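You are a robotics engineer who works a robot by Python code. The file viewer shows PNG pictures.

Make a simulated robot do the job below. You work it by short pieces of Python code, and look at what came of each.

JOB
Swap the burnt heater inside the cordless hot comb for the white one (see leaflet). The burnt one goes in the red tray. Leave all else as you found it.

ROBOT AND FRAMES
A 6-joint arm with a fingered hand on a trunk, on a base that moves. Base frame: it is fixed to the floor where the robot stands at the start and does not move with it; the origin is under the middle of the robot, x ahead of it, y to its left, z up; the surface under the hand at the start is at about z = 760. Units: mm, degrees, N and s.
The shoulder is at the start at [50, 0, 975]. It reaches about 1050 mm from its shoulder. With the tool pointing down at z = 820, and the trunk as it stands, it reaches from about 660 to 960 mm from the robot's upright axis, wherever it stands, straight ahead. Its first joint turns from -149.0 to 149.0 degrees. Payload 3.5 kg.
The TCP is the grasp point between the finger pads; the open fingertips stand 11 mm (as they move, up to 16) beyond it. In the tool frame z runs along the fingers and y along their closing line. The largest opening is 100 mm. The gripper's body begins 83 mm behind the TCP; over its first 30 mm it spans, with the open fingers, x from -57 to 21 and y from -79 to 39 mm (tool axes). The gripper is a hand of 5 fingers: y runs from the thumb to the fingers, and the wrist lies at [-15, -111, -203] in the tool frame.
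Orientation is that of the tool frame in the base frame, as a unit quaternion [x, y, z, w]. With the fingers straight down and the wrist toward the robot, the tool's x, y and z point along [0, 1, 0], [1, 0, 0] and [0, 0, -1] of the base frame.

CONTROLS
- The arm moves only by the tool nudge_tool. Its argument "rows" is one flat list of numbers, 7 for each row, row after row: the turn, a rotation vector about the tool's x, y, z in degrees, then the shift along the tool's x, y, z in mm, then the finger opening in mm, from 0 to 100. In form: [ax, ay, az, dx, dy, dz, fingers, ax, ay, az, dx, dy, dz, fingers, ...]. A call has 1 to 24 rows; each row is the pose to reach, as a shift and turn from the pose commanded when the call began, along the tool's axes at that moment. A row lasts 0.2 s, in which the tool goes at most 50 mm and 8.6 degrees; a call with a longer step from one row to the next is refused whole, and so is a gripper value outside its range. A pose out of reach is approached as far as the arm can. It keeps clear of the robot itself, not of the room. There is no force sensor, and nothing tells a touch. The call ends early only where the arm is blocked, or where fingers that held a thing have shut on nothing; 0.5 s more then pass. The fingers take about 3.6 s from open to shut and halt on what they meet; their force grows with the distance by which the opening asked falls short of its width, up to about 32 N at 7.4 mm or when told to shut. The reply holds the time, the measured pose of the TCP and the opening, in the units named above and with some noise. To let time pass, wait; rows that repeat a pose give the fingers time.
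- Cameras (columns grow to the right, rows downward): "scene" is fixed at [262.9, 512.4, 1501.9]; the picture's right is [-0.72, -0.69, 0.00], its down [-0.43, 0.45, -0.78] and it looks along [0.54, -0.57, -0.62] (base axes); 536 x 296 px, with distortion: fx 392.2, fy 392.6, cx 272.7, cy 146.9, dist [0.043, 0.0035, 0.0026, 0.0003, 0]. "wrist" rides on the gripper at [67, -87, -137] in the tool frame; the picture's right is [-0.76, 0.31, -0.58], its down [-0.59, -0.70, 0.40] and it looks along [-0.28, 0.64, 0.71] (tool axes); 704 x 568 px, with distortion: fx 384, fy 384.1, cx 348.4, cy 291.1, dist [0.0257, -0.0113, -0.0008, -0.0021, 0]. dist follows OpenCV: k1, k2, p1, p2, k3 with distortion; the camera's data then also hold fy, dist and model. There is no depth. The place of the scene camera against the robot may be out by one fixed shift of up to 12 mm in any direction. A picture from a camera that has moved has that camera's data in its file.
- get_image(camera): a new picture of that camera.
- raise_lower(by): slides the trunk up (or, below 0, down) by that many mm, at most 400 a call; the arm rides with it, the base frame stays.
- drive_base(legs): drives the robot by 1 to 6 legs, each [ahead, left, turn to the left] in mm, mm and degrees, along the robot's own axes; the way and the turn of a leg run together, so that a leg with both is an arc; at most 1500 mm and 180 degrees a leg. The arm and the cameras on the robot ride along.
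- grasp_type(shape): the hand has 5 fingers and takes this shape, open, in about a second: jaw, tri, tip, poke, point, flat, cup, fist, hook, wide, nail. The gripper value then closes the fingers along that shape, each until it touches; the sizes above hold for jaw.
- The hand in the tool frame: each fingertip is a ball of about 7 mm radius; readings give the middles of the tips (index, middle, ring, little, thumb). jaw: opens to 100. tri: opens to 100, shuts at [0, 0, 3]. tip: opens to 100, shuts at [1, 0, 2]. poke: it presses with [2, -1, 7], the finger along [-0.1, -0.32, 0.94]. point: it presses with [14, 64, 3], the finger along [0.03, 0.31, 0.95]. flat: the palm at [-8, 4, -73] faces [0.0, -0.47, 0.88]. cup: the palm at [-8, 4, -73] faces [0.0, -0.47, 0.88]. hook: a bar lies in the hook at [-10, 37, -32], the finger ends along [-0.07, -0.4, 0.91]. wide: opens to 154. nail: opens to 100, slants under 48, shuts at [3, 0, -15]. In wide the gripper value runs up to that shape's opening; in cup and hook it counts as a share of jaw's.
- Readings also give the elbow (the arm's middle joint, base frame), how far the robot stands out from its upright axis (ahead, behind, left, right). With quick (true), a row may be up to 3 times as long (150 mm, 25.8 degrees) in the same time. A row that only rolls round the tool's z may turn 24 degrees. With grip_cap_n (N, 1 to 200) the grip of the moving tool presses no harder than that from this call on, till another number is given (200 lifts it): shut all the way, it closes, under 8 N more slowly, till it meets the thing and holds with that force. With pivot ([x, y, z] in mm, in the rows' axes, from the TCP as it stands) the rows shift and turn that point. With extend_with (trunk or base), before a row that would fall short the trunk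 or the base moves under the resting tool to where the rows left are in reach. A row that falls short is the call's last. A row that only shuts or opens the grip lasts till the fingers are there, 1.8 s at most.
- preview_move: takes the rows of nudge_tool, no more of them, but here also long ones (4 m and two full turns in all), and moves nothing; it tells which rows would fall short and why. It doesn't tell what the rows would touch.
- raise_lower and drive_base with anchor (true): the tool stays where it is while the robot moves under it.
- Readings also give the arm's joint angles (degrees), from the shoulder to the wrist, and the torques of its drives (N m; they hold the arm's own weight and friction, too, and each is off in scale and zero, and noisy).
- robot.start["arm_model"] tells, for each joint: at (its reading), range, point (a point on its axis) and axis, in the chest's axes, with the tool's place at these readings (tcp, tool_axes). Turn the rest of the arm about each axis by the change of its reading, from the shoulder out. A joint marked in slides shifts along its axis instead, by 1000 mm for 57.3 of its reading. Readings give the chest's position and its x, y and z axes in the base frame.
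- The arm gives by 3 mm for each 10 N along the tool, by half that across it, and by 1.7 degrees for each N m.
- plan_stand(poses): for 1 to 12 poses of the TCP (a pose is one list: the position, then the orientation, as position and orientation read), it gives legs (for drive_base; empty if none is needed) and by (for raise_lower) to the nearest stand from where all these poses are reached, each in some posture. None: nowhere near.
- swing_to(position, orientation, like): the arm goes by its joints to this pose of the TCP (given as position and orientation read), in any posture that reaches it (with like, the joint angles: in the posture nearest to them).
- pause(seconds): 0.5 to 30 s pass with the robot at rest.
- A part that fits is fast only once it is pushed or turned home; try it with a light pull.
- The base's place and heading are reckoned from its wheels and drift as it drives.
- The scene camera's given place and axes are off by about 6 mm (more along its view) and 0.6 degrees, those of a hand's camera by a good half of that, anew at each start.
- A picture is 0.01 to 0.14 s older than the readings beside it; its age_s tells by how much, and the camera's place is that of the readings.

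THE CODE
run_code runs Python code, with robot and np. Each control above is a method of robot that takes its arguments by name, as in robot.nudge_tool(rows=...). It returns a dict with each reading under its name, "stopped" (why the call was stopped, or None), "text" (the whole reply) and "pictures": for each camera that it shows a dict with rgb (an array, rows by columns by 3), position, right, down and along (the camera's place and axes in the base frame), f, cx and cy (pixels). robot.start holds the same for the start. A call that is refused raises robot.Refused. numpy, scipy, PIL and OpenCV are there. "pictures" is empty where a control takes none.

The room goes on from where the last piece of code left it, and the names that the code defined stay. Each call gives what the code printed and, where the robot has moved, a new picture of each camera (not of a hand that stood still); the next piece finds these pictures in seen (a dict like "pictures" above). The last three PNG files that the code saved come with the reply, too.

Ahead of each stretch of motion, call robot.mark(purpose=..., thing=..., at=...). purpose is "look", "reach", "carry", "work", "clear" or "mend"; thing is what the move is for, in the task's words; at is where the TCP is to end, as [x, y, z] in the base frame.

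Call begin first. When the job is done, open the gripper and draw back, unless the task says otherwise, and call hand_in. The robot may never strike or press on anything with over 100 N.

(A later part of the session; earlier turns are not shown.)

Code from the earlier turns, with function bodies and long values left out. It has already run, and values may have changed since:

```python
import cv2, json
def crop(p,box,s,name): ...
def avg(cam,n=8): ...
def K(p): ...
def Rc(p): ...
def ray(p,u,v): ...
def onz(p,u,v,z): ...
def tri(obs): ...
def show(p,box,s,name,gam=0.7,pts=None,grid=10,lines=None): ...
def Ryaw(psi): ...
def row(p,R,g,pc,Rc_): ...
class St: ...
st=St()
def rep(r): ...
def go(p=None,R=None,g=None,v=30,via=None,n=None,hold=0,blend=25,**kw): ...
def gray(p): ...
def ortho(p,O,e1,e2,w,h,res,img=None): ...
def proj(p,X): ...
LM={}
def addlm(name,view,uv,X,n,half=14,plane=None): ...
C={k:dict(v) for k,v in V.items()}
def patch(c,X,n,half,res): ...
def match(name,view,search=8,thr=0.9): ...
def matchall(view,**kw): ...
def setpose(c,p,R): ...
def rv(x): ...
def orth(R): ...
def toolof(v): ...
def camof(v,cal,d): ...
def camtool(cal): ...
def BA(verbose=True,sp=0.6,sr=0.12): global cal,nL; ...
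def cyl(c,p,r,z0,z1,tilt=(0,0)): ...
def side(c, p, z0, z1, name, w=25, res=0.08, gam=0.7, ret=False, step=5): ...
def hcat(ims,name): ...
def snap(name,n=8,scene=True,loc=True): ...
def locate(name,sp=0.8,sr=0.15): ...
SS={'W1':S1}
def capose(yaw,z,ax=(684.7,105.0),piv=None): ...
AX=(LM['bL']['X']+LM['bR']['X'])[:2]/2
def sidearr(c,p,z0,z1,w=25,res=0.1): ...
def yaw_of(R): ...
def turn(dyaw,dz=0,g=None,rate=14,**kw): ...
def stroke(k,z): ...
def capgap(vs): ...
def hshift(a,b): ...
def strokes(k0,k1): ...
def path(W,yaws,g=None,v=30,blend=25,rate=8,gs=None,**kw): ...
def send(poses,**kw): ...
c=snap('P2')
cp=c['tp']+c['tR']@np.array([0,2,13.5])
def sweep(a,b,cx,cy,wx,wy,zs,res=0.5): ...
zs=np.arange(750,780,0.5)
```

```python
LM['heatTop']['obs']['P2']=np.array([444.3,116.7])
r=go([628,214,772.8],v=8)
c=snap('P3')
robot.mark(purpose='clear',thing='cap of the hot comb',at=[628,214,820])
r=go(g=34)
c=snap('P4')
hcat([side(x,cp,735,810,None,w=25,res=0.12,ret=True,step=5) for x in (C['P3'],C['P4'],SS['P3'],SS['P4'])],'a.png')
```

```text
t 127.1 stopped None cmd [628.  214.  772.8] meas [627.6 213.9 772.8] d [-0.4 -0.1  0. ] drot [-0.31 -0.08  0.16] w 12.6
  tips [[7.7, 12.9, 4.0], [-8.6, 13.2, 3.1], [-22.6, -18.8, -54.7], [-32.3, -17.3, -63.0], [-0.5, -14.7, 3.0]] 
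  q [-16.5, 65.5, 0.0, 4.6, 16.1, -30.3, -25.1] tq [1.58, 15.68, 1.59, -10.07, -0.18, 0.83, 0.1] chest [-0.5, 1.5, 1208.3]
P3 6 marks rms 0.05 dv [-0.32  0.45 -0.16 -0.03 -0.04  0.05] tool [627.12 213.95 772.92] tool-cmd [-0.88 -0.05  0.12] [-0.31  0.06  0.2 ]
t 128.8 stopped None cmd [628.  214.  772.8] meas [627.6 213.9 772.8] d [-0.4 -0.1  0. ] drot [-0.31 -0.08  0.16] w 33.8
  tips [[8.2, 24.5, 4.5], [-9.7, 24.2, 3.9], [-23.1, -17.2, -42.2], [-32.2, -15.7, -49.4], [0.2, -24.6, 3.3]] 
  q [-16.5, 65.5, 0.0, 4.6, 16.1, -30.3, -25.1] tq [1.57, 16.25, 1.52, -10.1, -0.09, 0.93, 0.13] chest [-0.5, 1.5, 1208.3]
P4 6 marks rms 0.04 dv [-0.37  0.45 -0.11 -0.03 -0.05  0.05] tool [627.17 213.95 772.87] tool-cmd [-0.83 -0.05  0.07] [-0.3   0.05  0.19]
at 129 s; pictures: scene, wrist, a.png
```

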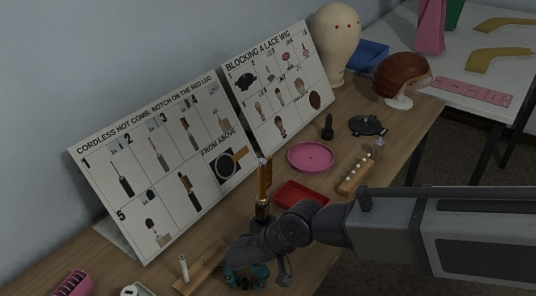

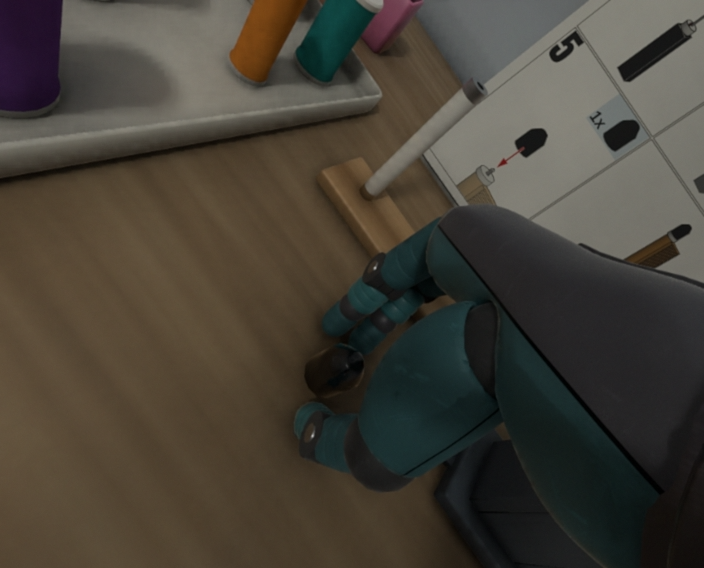

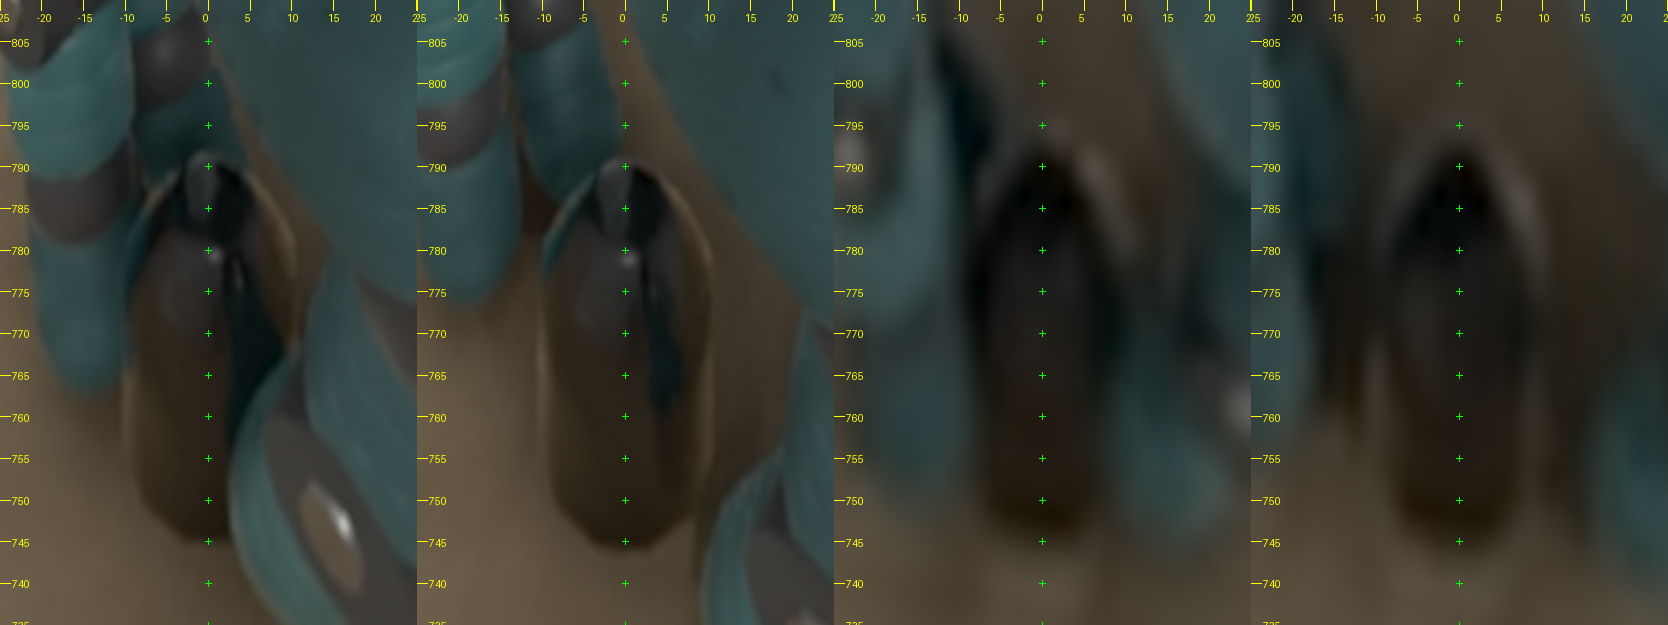

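```python
CAPP=np.array([628.7,214.2]); PIV=np.array([0,1.8,0])
p,R=capose(30,1004.3,ax=(685.5,104.5))
robot.mark(purpose='reach',thing='washer of the hot comb',at=[float(x) for x in p])
r=path([[628,214,830.],[640,195,1045.],[p[0],p[1],1048.],p],[30]*4,g=32,v=38,blend=35)
c=snap('A1')
hcat([side(x,AX,960,1040,None,w=35,res=0.1,ret=True,step=5) for x in (c,SS['A1'])],'a.png')
show(c,(280,310,400,440),8,'b.png',gam=0.55,lines=cyl(c,AX,10,995.6,1002.6)+cyl(c,AX,2,1002.6,1011))
```

```text
t 131.8 stopped None cmd [ 683.94  103.6  1004.3 ] meas [ 683.8  102.7 1003.3] d [-0.14 -0.9  -1.  ] drot [-0.16 -0.04  0.16] w 32.3
  tips [[7.6, 22.8, 4.0], [-9.1, 22.6, 4.0], [-23.1, -16.1, -39.8], [-32.2, -15.7, -49.4], [-0.6, -24.4, 3.3]] 
  q [-3.5, 89.8, 0.0, 3.9, 18.5, -57.3, -32.2] tq [0.91, 17.96, 1.23, 0.37, -0.03, 0.9, 0.16] chest [-0.3, 1.2, 1208.3]
A1 24 marks rms 0.05 dv [ 0.07  0.43  0.32  0.02 -0.02 -0.04] tool [ 684.32  102.98 1004.1 ] tool-cmd [ 0.37 -0.62 -0.2 ] [-0.28  0.08  0.17]
at 132 s; pictures: scene, wrist, a.png, b.png
```

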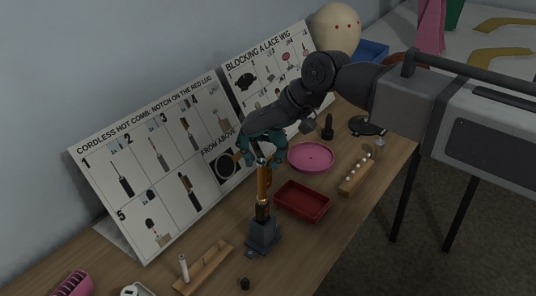

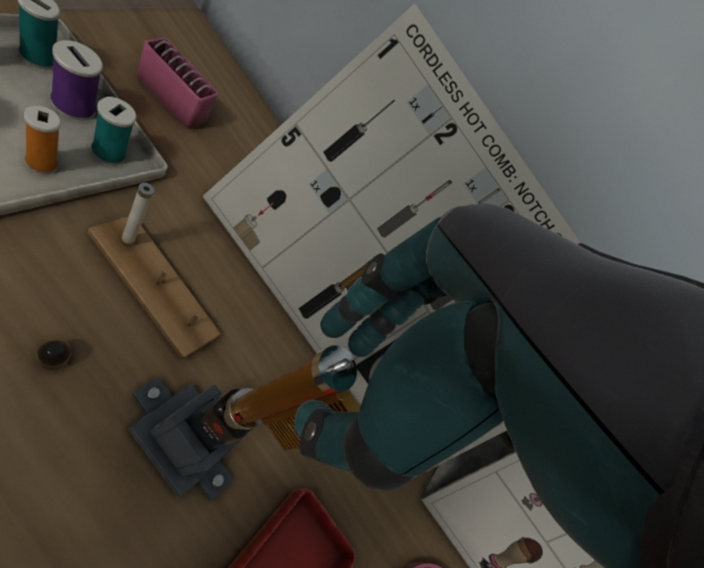

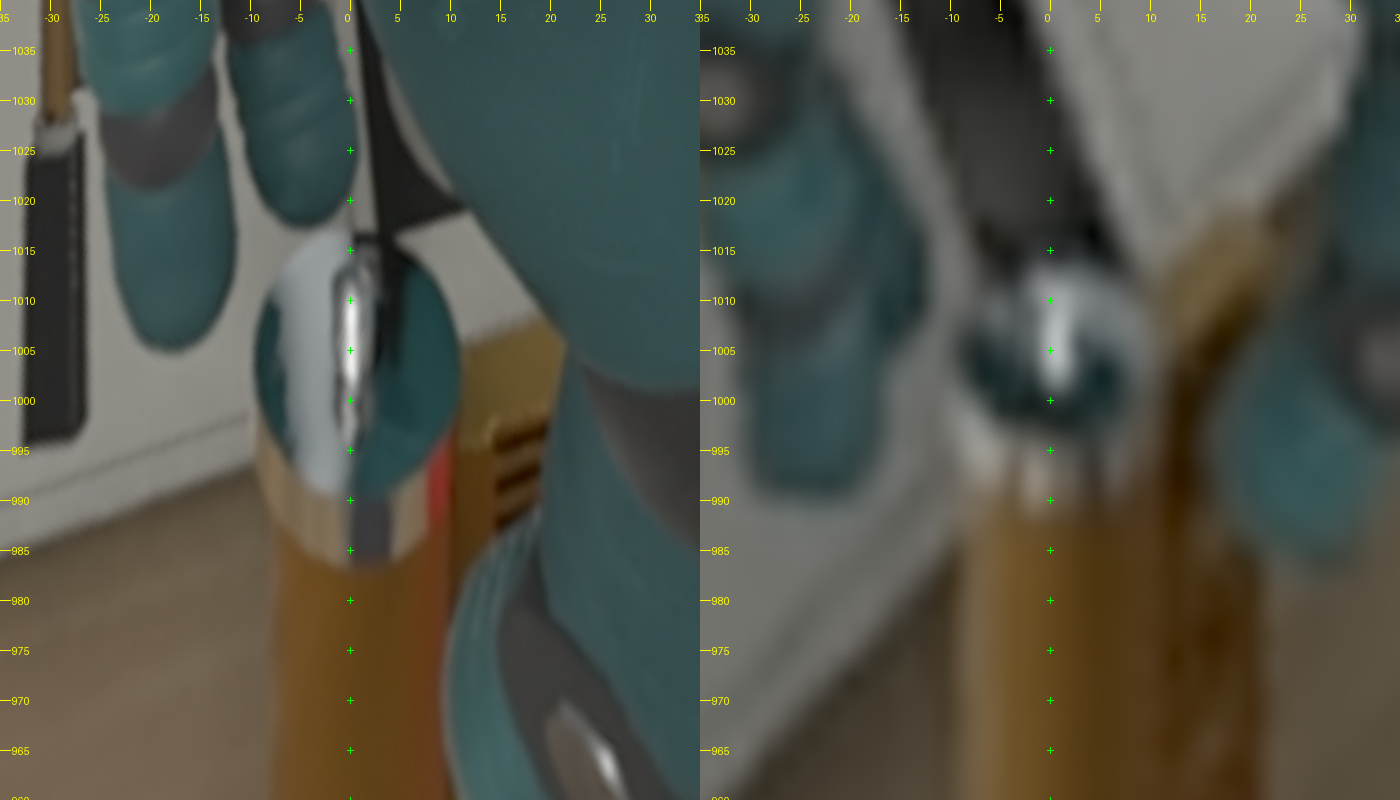

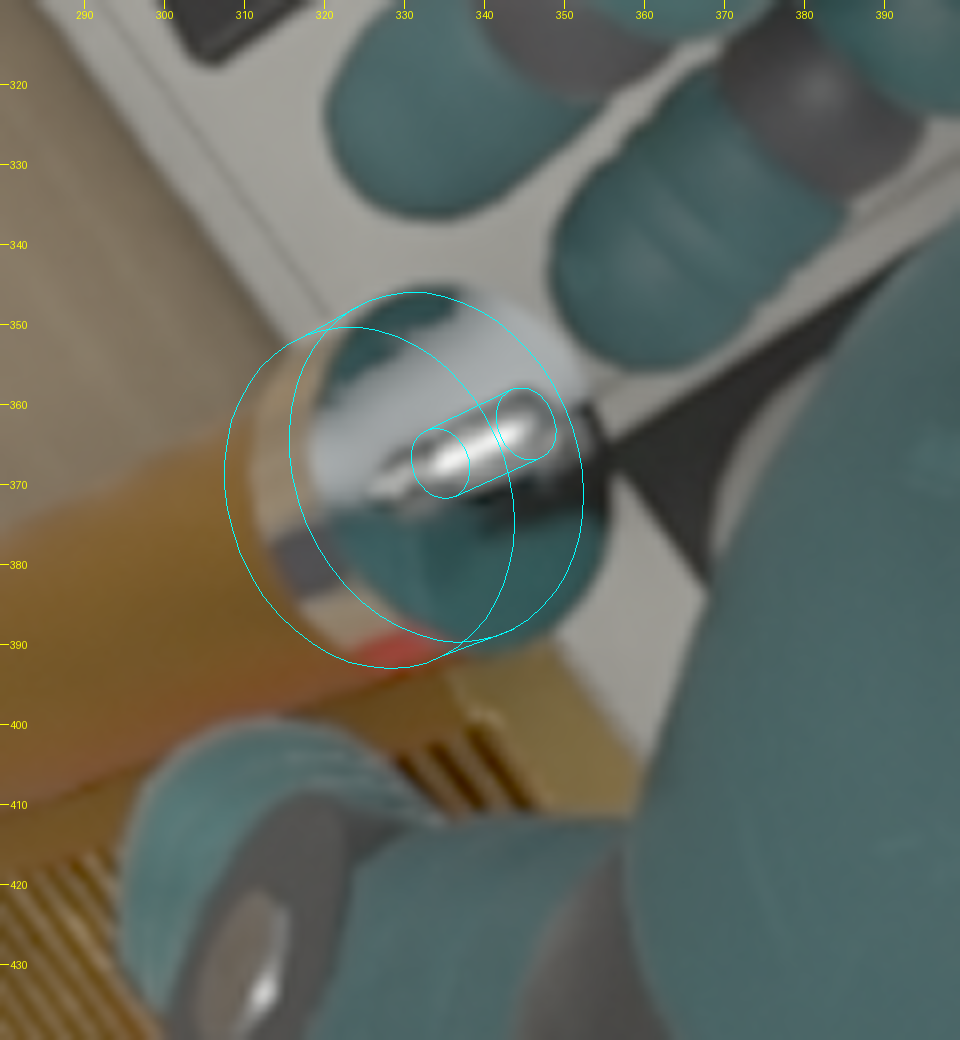

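```python
r=go(st.p+[-0.3,-0.2,0.8],g=0,grip_cap_n=7)
c=snap('A2')
robot.mark(purpose='carry',thing='washer of the hot comb, to the table',at=[622,272,770])
hcat([side(x,AX,960,1040,None,w=30,res=0.1,ret=True,step=5) for x in (c,SS['A2'])],'a.png')
```

```text
t 133.5 stopped None cmd [ 683.64  103.4  1005.1 ] meas [ 683.2  102.4 1004.4] d [-0.44 -1.   -0.7 ] drot [-0.16 -0.04  0.16] w 14.8
  tips [[8.2, 15.0, 4.1], [-9.3, 13.0, 2.8], [-23.1, -18.3, -46.1], [-31.7, -17.0, -55.3], [0.5, -15.0, 3.3]] 
  q [-3.5, 89.9, 0.0, 3.8, 18.5, -57.4, -32.2] tq [1.79, 16.93, 1.42, 0.81, -0.03, 0.84, 0.14] chest [-0.3, 1.2, 1208.3]
A2 25 marks rms 0.05 dv [0.32 1.62 0.14 0.06 0.03 0.02] tool [ 683.73  102.83 1005.08] tool-cmd [ 0.09 -0.57 -0.02] [-0.33  0.06  0.16]
at 134 s; pictures: scene, wrist, a.png
```

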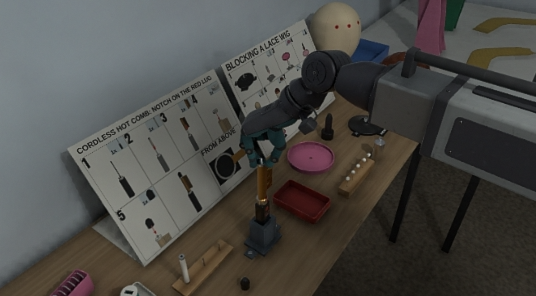

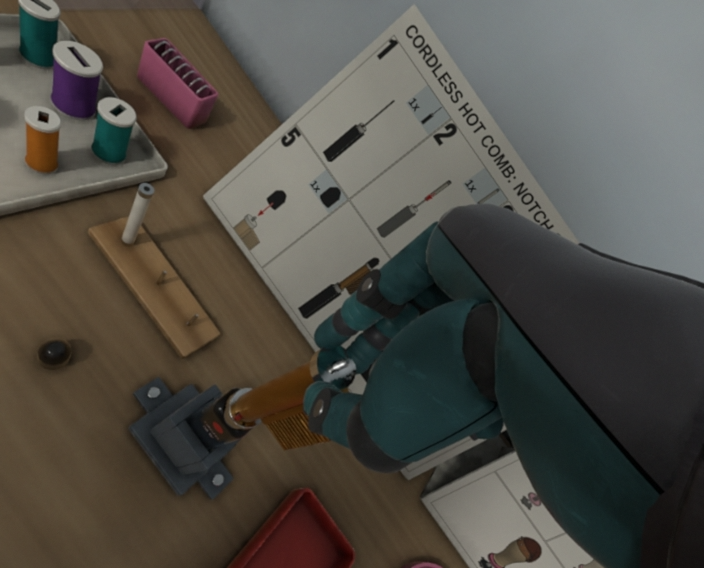

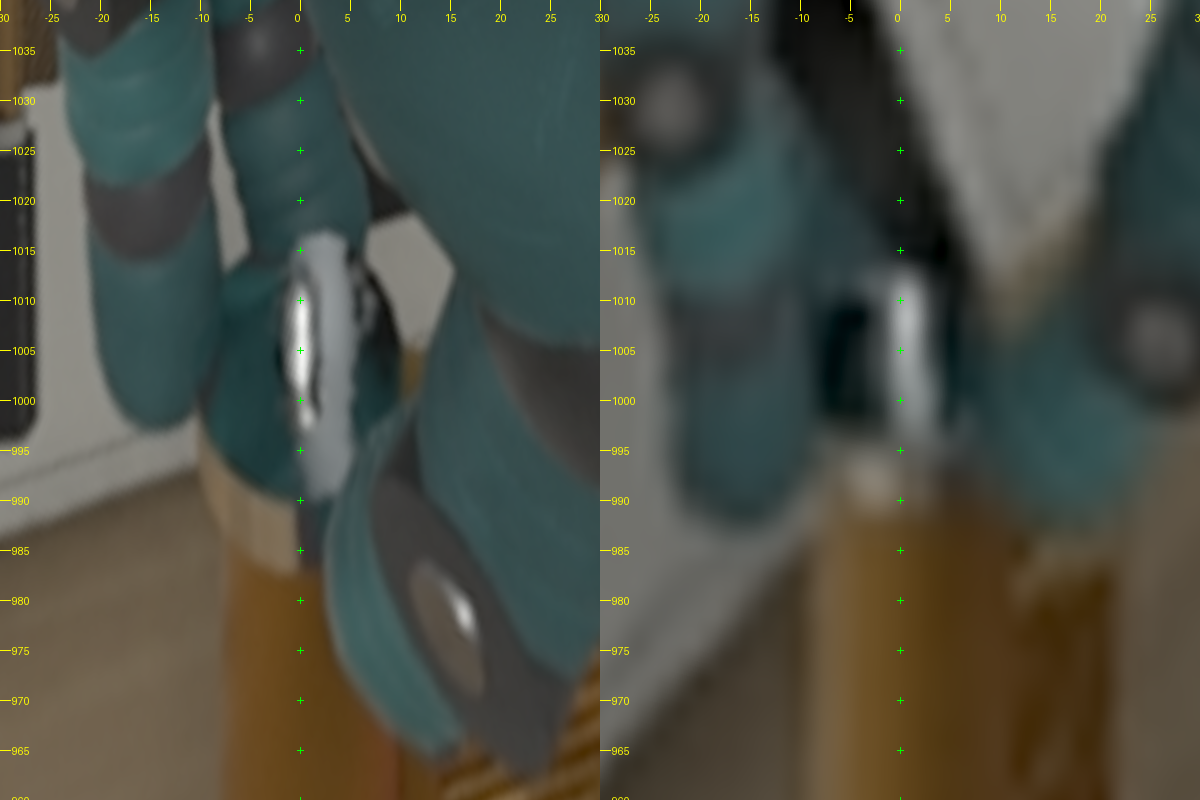

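```python
p=st.p.copy()
r=path([p+[0,0,30],p+[-9,24,34]],[30,30],v=10,blend=8)
c=snap('A3')
hcat([side(x,AX,960,1050,None,w=35,res=0.1,ret=True,step=5) for x in (c,SS['A3'])],'a.png')
show(c,(270,330,400,480),7,'b.png',gam=0.55)
print([onz(C['P4'],*uv,762) for uv in((0,178),(200,140),(375,112))])
```

```text
t 135.7 stopped None cmd [ 674.64  127.4  1039.1 ] meas [ 674.9  128.2 1037.7] d [ 0.26  0.8  -1.4 ] drot [-0.31 -0.08  0.16] w 12.0
  tips [[8.0, 14.2, 4.2], [-9.5, 12.1, 3.2], [-23.3, -20.1, -55.2], [-31.4, -17.7, -62.0], [0.5, -15.0, 3.3]] 
  q [-6.3, 93.4, 0.0, 3.5, 16.1, -59.9, -28.0] tq [1.92, 16.86, 1.52, 2.71, 0.18, 0.95, 0.06] chest [-0.4, 1.3, 1208.3]
A3 19 marks rms 0.04 dv [-0.02 -0.21  0.01  0.01 -0.06  0.11] tool [ 675.15  127.88 1037.48] tool-cmd [ 0.51  0.48 -1.62] [-0.38  0.06  0.19]
[array([550.49, 332.53, 762.  ]), array([632.18, 345.27, 762.  ]), array([796.15, 365.42, 762.  ])]
at 136 s; pictures: scene, wrist, a.png, b.png
```

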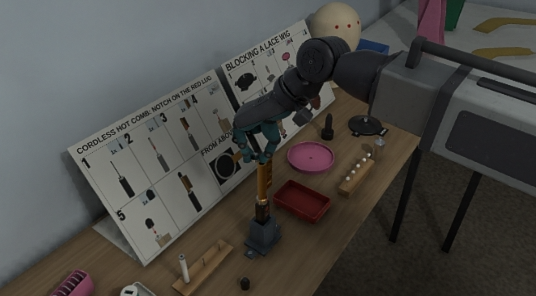

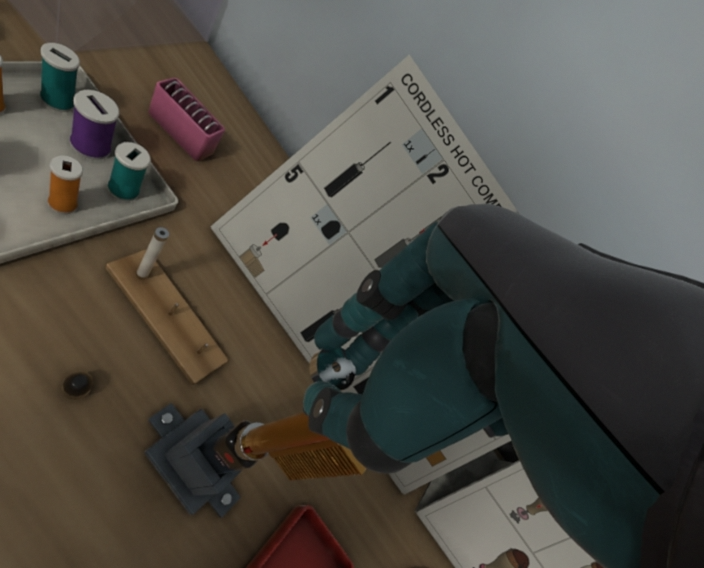

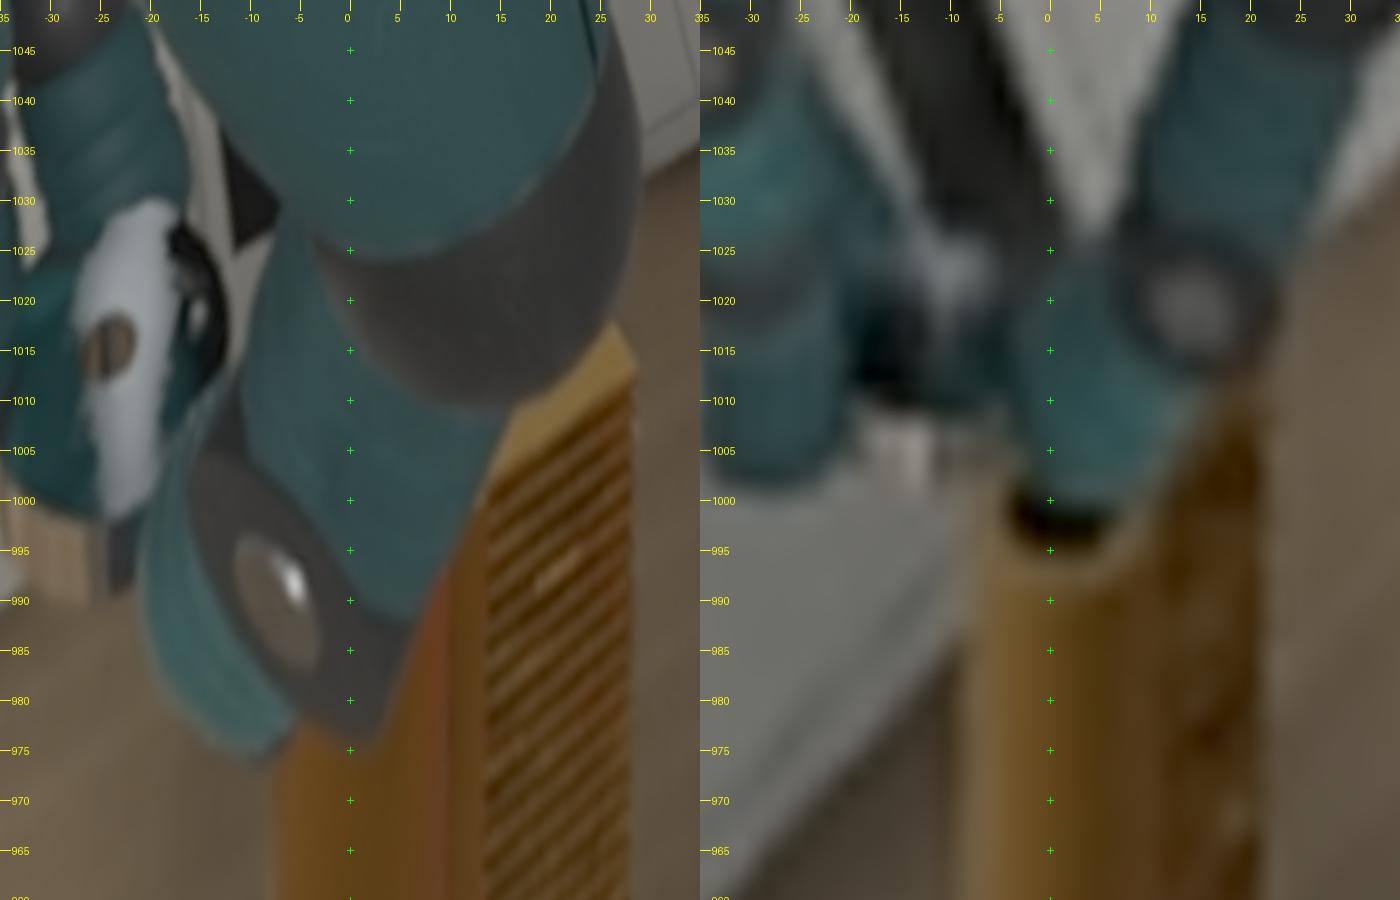

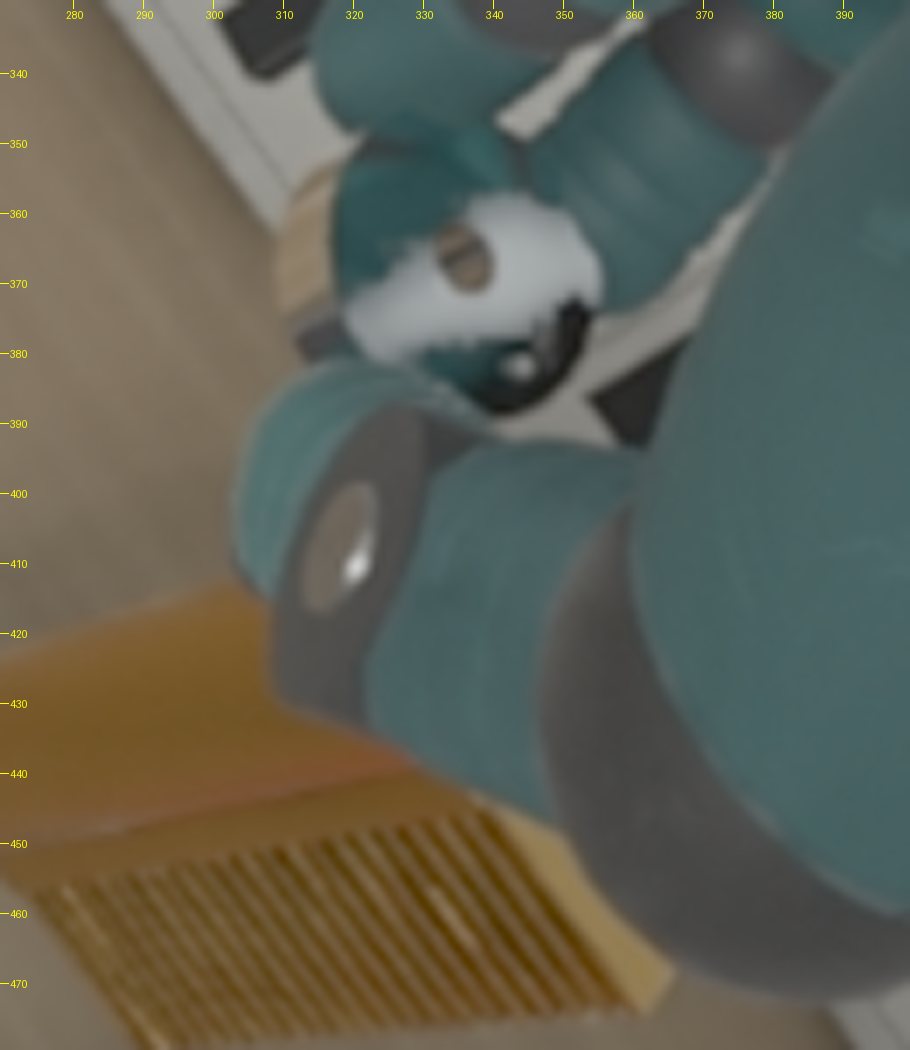

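```python
r=path([[630,250,1030.],[622,272,900.],[622,272,778.]],[30]*3,v=34,blend=50)
c=snap('A4')
off=c['tp']-st.p
r=go([622,272,769.7-off[2]],v=4)
c=snap('A5')
robot.mark(purpose='clear',thing='washer of the hot comb',at=[622,272,820])
r=go(g=32)
c=snap('A6')
cp=c['tp']+c['tR']@np.array([0,2,8]); print(cp)
hcat([side(x,cp,735,800,None,w=25,res=0.12,ret=True,step=5) for x in (C['A5'],C['A6'],SS['A5'],SS['A6'])],'a.png')
```

```text
t 138.9 stopped None cmd [622. 272. 778.] meas [622.1 273.4 778. ] d [0.1 1.4 0. ] drot [ 0.26 -0.02  0.25] w 12.0
  tips [[8.0, 14.2, 4.2], [-9.5, 12.1, 3.2], [-23.3, -20.1, -55.2], [-31.4, -17.7, -62.0], [0.5, -15.0, 3.3]] 
  q [-22.6, 66.6, 0.0, 5.3, 9.5, -30.0, -14.1] tq [1.47, 17.22, 1.54, -9.33, -0.28, 0.96, 0.19] chest [-0.5, 1.7, 1208.3]
A4 6 marks rms 0.07 dv [-0.11 -0.83  0.53 -0.01  0.02  0.17] tool [623.29 272.57 778.99] tool-cmd [1.29 0.57 0.99] [0.23 0.02 0.29]
t 140.0 stopped None cmd [622.   272.   768.71] meas [621.5 271.3 771.3] d [-0.5  -0.7   2.59] drot [0.16 0.04 0.25] w 12.9
  tips [[8.0, 14.2, 4.2], [-9.0, 12.1, 3.6], [-23.3, -20.1, -55.2], [-31.4, -17.7, -62.0], [-0.1, -13.9, 1.3]] 
  q [-22.5, 65.9, 0.0, 5.4, 9.8, -29.5, -14.5] tq [1.1, 11.74, 1.51, -6.46, -0.47, 0.21, 0.04] chest [-0.7, 1.2, 1208.2]
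A5 6 marks rms 0.08 dv [-0.09 -0.07  0.39  0.08  0.1   0.15] tool [621.28 270.31 772.45] tool-cmd [-0.72 -1.69  3.74] [0.21 0.15 0.35]
t 141.7 stopped None cmd [622.   272.   768.71] meas [621.8 271.5 771. ] d [-0.2  -0.5   2.29] drot [0.16 0.04 0.16] w 37.7
  tips [[8.5, 23.0, 3.9], [-8.7, 27.3, 3.0], [-22.9, -17.1, -42.0], [-32.8, -15.9, -49.3], [0.2, -24.9, 2.7]] 
  q [-22.5, 65.9, 0.0, 5.4, 9.7, -29.4, -14.4] tq [1.21, 12.13, 1.29, -7.6, -0.21, 0.36, -0.04] chest [-0.5, 1.3, 1208.1]
A6 6 marks rms 0.08 dv [-0.09  0.02  0.51  0.09  0.11  0.13] tool [621.63 270.6  772.13] tool-cmd [-0.37 -1.4   3.42] [0.19 0.13 0.31]
[623.34 271.63 764.13]
at 142 s; pictures: scene, wrist, a.png
```

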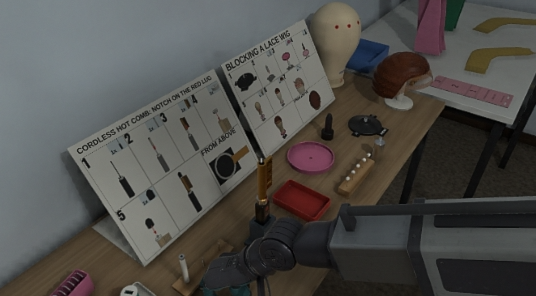

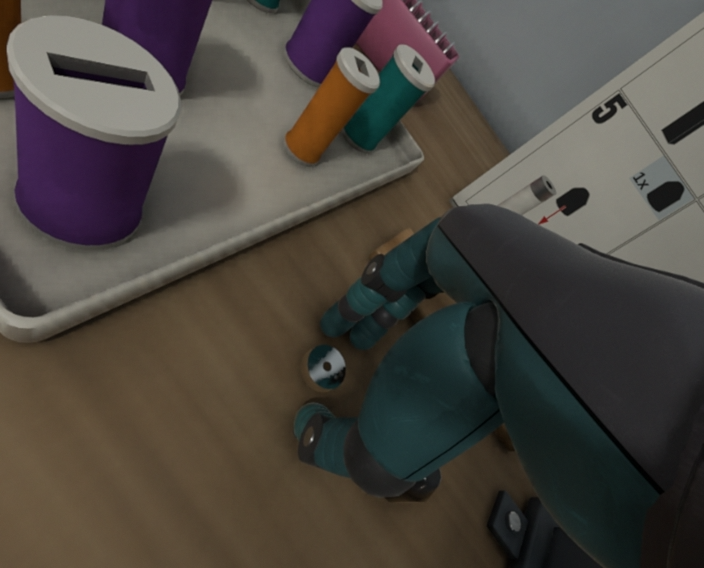

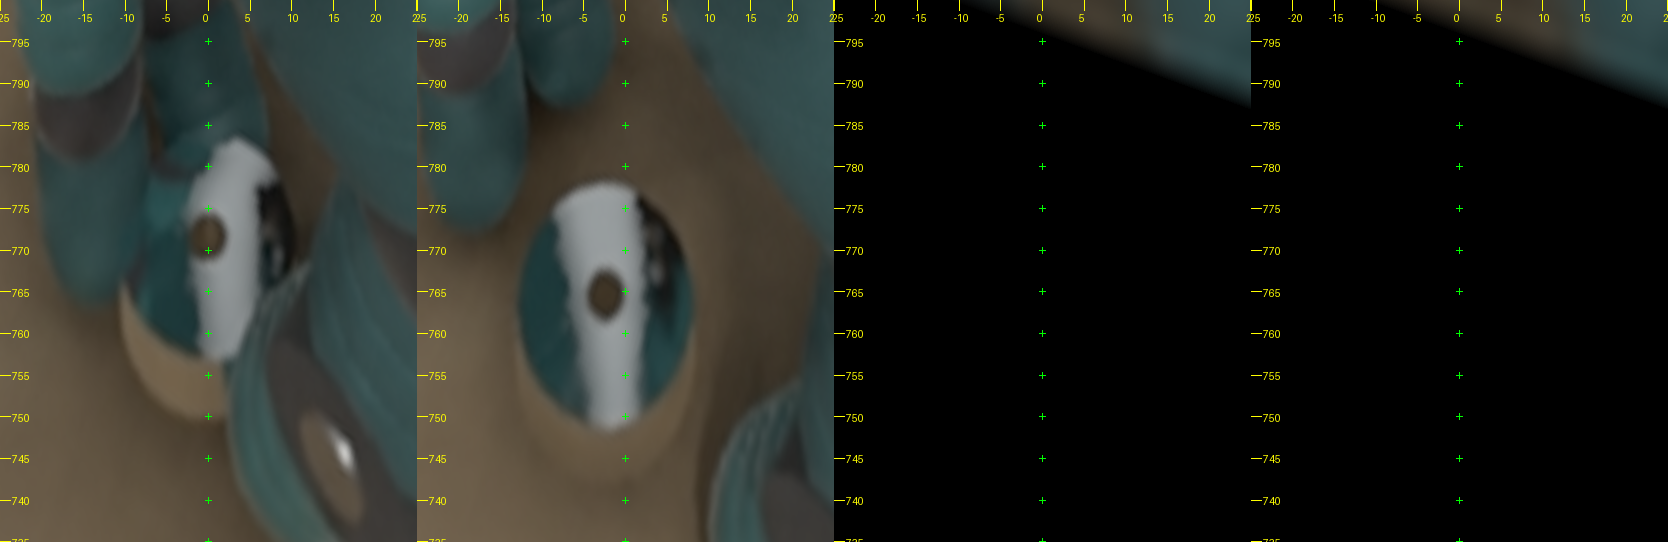

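```python
WASH=onz(C['A6'],327.2,366.3,765.7); print(WASH)
p,R=capose(28,985.5,ax=(685.2,104.3))
robot.mark(purpose='reach',thing='comb barrel of the hot comb',at=[float(x) for x in p])
r=path([[622,272,830.],[640,215,1042.],[p[0],p[1],1045.],p],[30,30,28,28],g=32,v=38,blend=35)
c=snap('B1')
hcat([side(x,AX,870,1030,None,w=40,res=0.13,ret=True,step=5) for x in (c,SS['B1'])],'a.png')
show(c,(280,310,400,440),8,'b.png',gam=0.55)
show(c,(215,365,295,445),12,'c.png',gam=0.55)
```

```text
[623.03 273.85 765.7 ]
t 142.6 stopped stopped in row 3: the held thing left the tool; the commanded pose is now the measured one cmd [683.61 103.45 985.5 ] meas [620.2 268.  811.9] d [ -63.41  164.55 -173.6 ] drot [ 0.2  -0.12  2.25] w 29.5
  tips [[8.5, 23.0, 3.9], [-9.2, 23.0, 4.0], [-24.4, -17.1, -41.8], [-33.3, -16.3, -49.7], [0.3, -24.2, 2.4]] 
  q [-22.3, 69.6, 0.0, 4.4, 9.0, -33.1, -13.8] tq [1.41, 16.27, 1.36, -8.78, -0.09, 1.04, 0.08] chest [-0.4, 1.7, 1207.6]
t: 142.6
position: [620.2, 268.0, 811.9]
orientation: [0.498, 0.867, 0.002, 0.0]
gripper_width: 29.5
shape: tri
fingertips: [[8.5, 23.0, 3.9], [-9.2, 23.0, 4.0], [-24.4, -17.1, -41.8], [-33.3, -16.3, -49.7], [0.3, -24.2, 2.4]]
joint angles: [-22.3, 69.6, 0.0, 4.4, 9.0, -33.1, -13.8]
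joint torques: [1.41, 16.27, 1.36, -8.78, -0.09, 1.04, 0.08]
elbow: [446.0, 162.4, 1049.9]
joints allow a turn about the tool's z of: [170.0, -160.0]
trunk travel left (down, up): [-704.0, 6.0]
robot x, y, heading: [-1.4, -1.2, -0.2]
stands out: [679.0, 310.0, 310.0, 310.0]
chest position: [-0.4, 1.7, 1207.6]
chest axes: [[1.0, 0.0, 0.0009], [0.0, 1.0, -0.0011], [-0.0009, 0.0011, 1.0]]
stopped in row 3: the held thing left the tool; the commanded pose is now the measured one
Traceback (most recent call last):
  File "code43", line 5, in <module>
    r=path([[622,272,830.],[640,215,1042.],[p[0],p[1],1045.],p],[30,30,28,28],g=32,v=38,blend=35)
  File "code34", line 19, in path
    return send(poses,**kw)
  File "code36", line 12, in send
    if r['stopped'] or 'out of reach' in r['text']: print(r['text']); raise RuntimeError('stopped')
                                                                      ^^^^^^^^^^^^^^^^^^^^^^^^^^^^^
RuntimeError: stopped
at 143 s; pictures: scene, wrist
```

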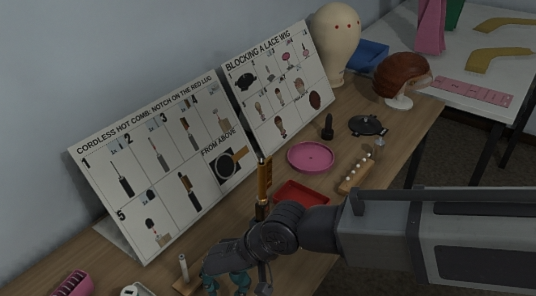

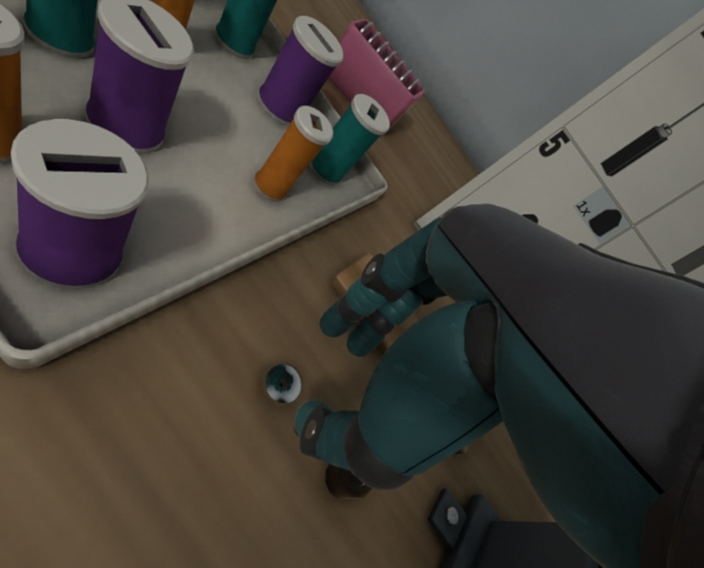

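```python
st.p=st.pm.copy(); st.R=st.Rm.copy()
c=snap('A7')
r=path([[640,215,1042.],[p[0],p[1],1045.],p+[0,0,0]],[30,28,28],g=34,v=38,blend=35,tilt=[0,0,0])
c=snap('B1')
hcat([side(x,AX,870,1030,None,w=40,res=0.13,ret=True,step=5) for x in (c,SS['B1'])],'a.png')
show(c,(280,310,400,440),8,'b.png',gam=0.55)
show(c,(215,365,295,445),12,'c.png',gam=0.55)
```

```text
A7 8 marks rms 0.10 dv [-0.01 -0.08  0.62  0.06  0.    0.03] tool [621.38 268.27 813.24] tool-cmd [1.18 0.27 1.34] [-0.08  0.16 -0.04]
t 145.7 stopped None cmd [683.61 103.45 985.5 ] meas [683.7 104.  985.6] d [0.09 0.55 0.1 ] drot [0.16 0.04 0.15] w 31.6
  tips [[9.7, 24.3, 4.1], [-8.8, 24.5, 4.4], [-23.6, -17.6, -41.0], [-32.8, -15.5, -49.0], [0.6, -25.0, 2.1]] 
  q [-3.8, 87.9, 0.0, 3.7, 17.9, -54.7, -30.2] tq [1.51, 17.74, 1.56, -0.62, 0.05, 0.94, 0.16] chest [-0.2, 1.3, 1207.6]
B1 24 marks rms 0.06 dv [ 0.29  2.01 -0.49  0.08  0.06 -0.02] tool [684.39 103.77 986.22] tool-cmd [0.78 0.32 0.72] [0.12 0.1  0.09]
at 146 s; pictures: scene, wrist, a.png, b.png, c.png
```

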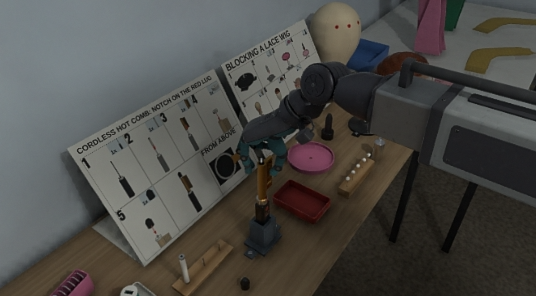

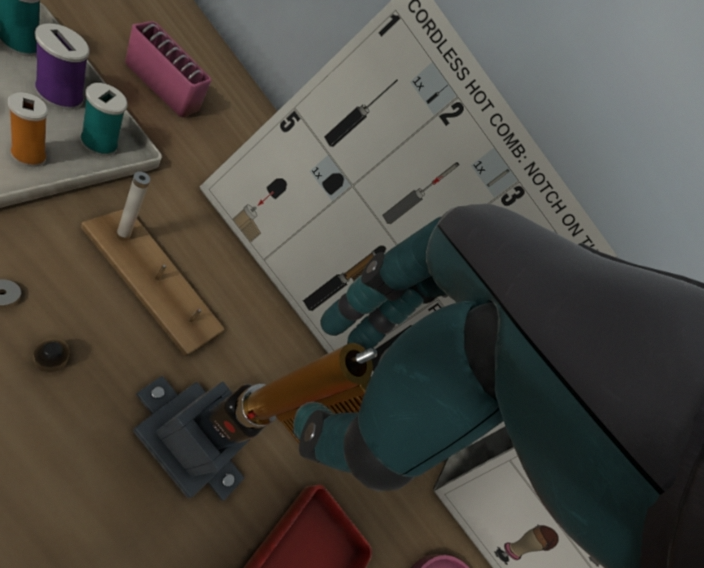

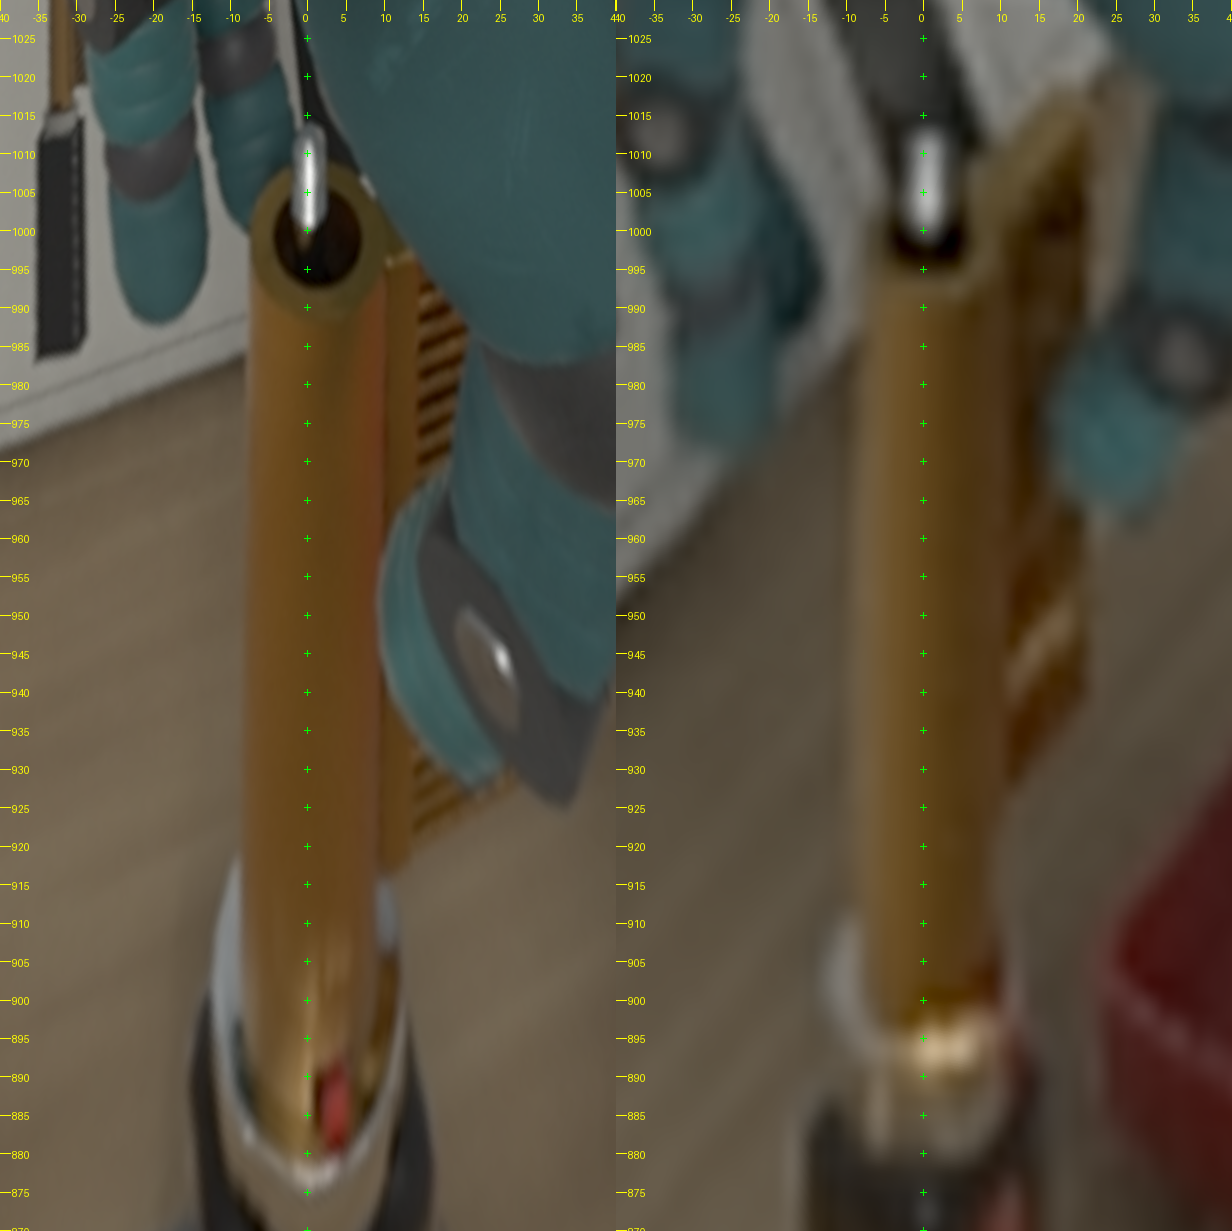

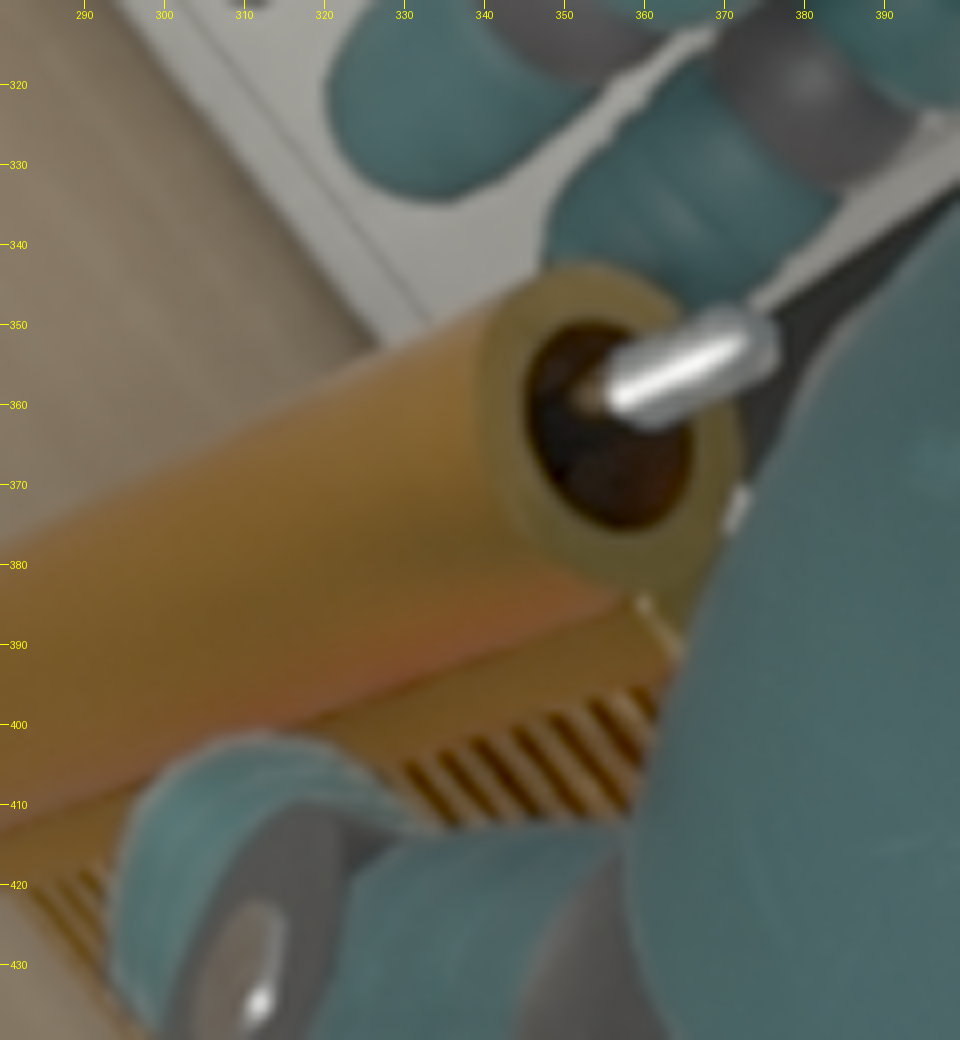

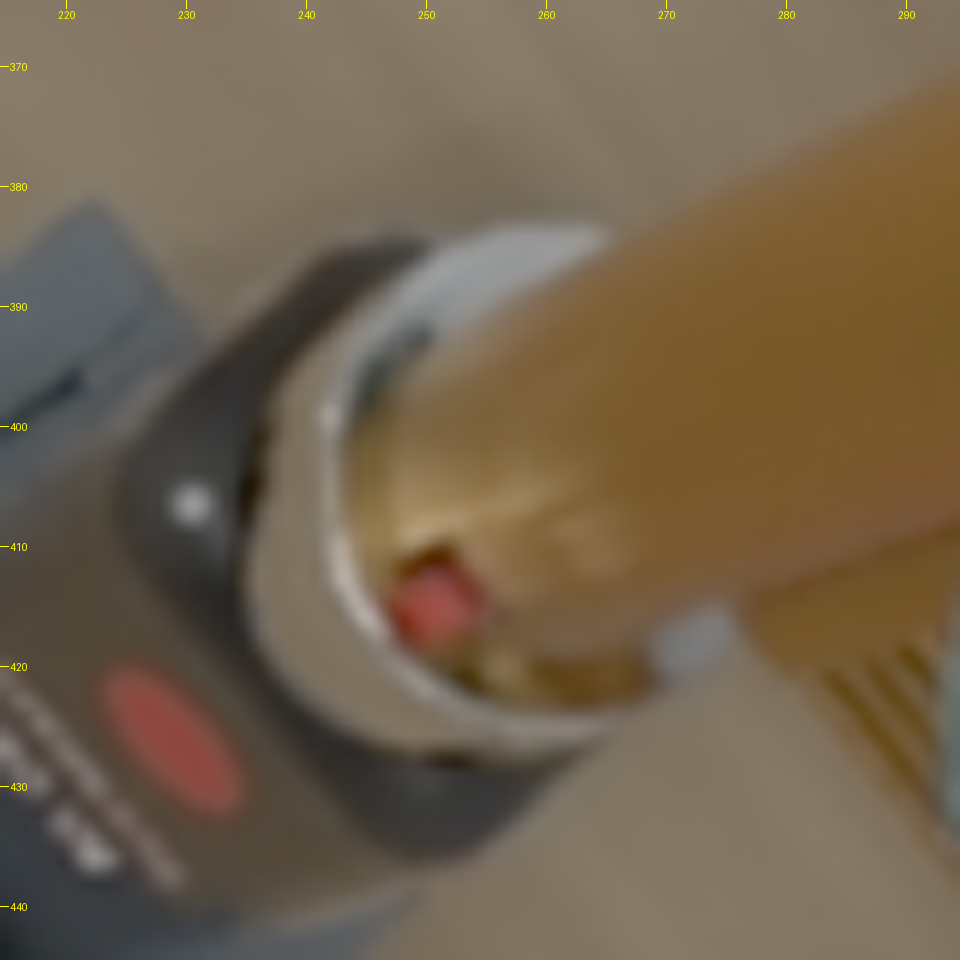

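```python
r=go(st.p+[-0.6,-0.5,0],g=0,grip_cap_n=9)
c=snap('B2')
robot.mark(purpose='carry',thing='comb barrel, off the rod and onto a free pin of the rack',at=[724,245,855])
r=go(st.p+[0,0,50],v=10)
c=snap('B3')
hcat([side(x,AX,870,1070,None,w=35,res=0.16,ret=True,step=10) for x in (C['B2'],c,SS['B2'],SS['B3'])],'a.png')
```

```text
t 147.4 stopped None cmd [683.01 102.95 985.5 ] meas [683.8 103.1 985.9] d [0.79 0.15 0.4 ] drot [0.16 0.04 0.15] w 10.1
  tips [[8.1, 11.2, 3.2], [-8.3, 10.3, 3.9], [-22.6, -17.7, -46.8], [-31.6, -17.6, -55.8], [0.5, -13.9, 3.5]] 
  q [-3.8, 87.9, 0.0, 3.7, 17.9, -54.7, -30.3] tq [1.72, 17.59, 0.84, -0.18, 0.01, 0.86, 0.1] chest [-0.1, 1.4, 1207.6]
B2 25 marks rms 0.06 dv [-0.36  1.3   0.72  0.04  0.04  0.03] tool [683.67 103.26 986.25] tool-cmd [0.66 0.3  0.75] [0.1  0.06 0.09]
t 149.1 stopped None cmd [ 683.01  102.95 1035.5 ] meas [ 683.6  102.7 1036.2] d [ 0.59 -0.25  0.7 ] drot [0.16 0.04 0.15] w 11.7
  tips [[7.7, 12.4, 3.1], [-9.5, 12.2, 3.8], [-23.5, -19.1, -53.5], [-31.9, -17.0, -62.9], [-0.4, -13.3, 2.5]] 
  q [-3.8, 93.1, 0.0, 3.7, 16.8, -59.7, -28.4] tq [1.16, 18.75, 1.41, 2.12, 0.22, 0.99, 0.17] chest [-0.1, 1.3, 1207.6]
B3 25 marks rms 0.06 dv [ 0.08  1.19 -0.24 -0.04  0.09  0.01] tool [ 683.87  103.48 1036.02] tool-cmd [0.86 0.53 0.52] [0.1  0.09 0.1 ]
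at 149 s; pictures: scene, wrist, a.png
```

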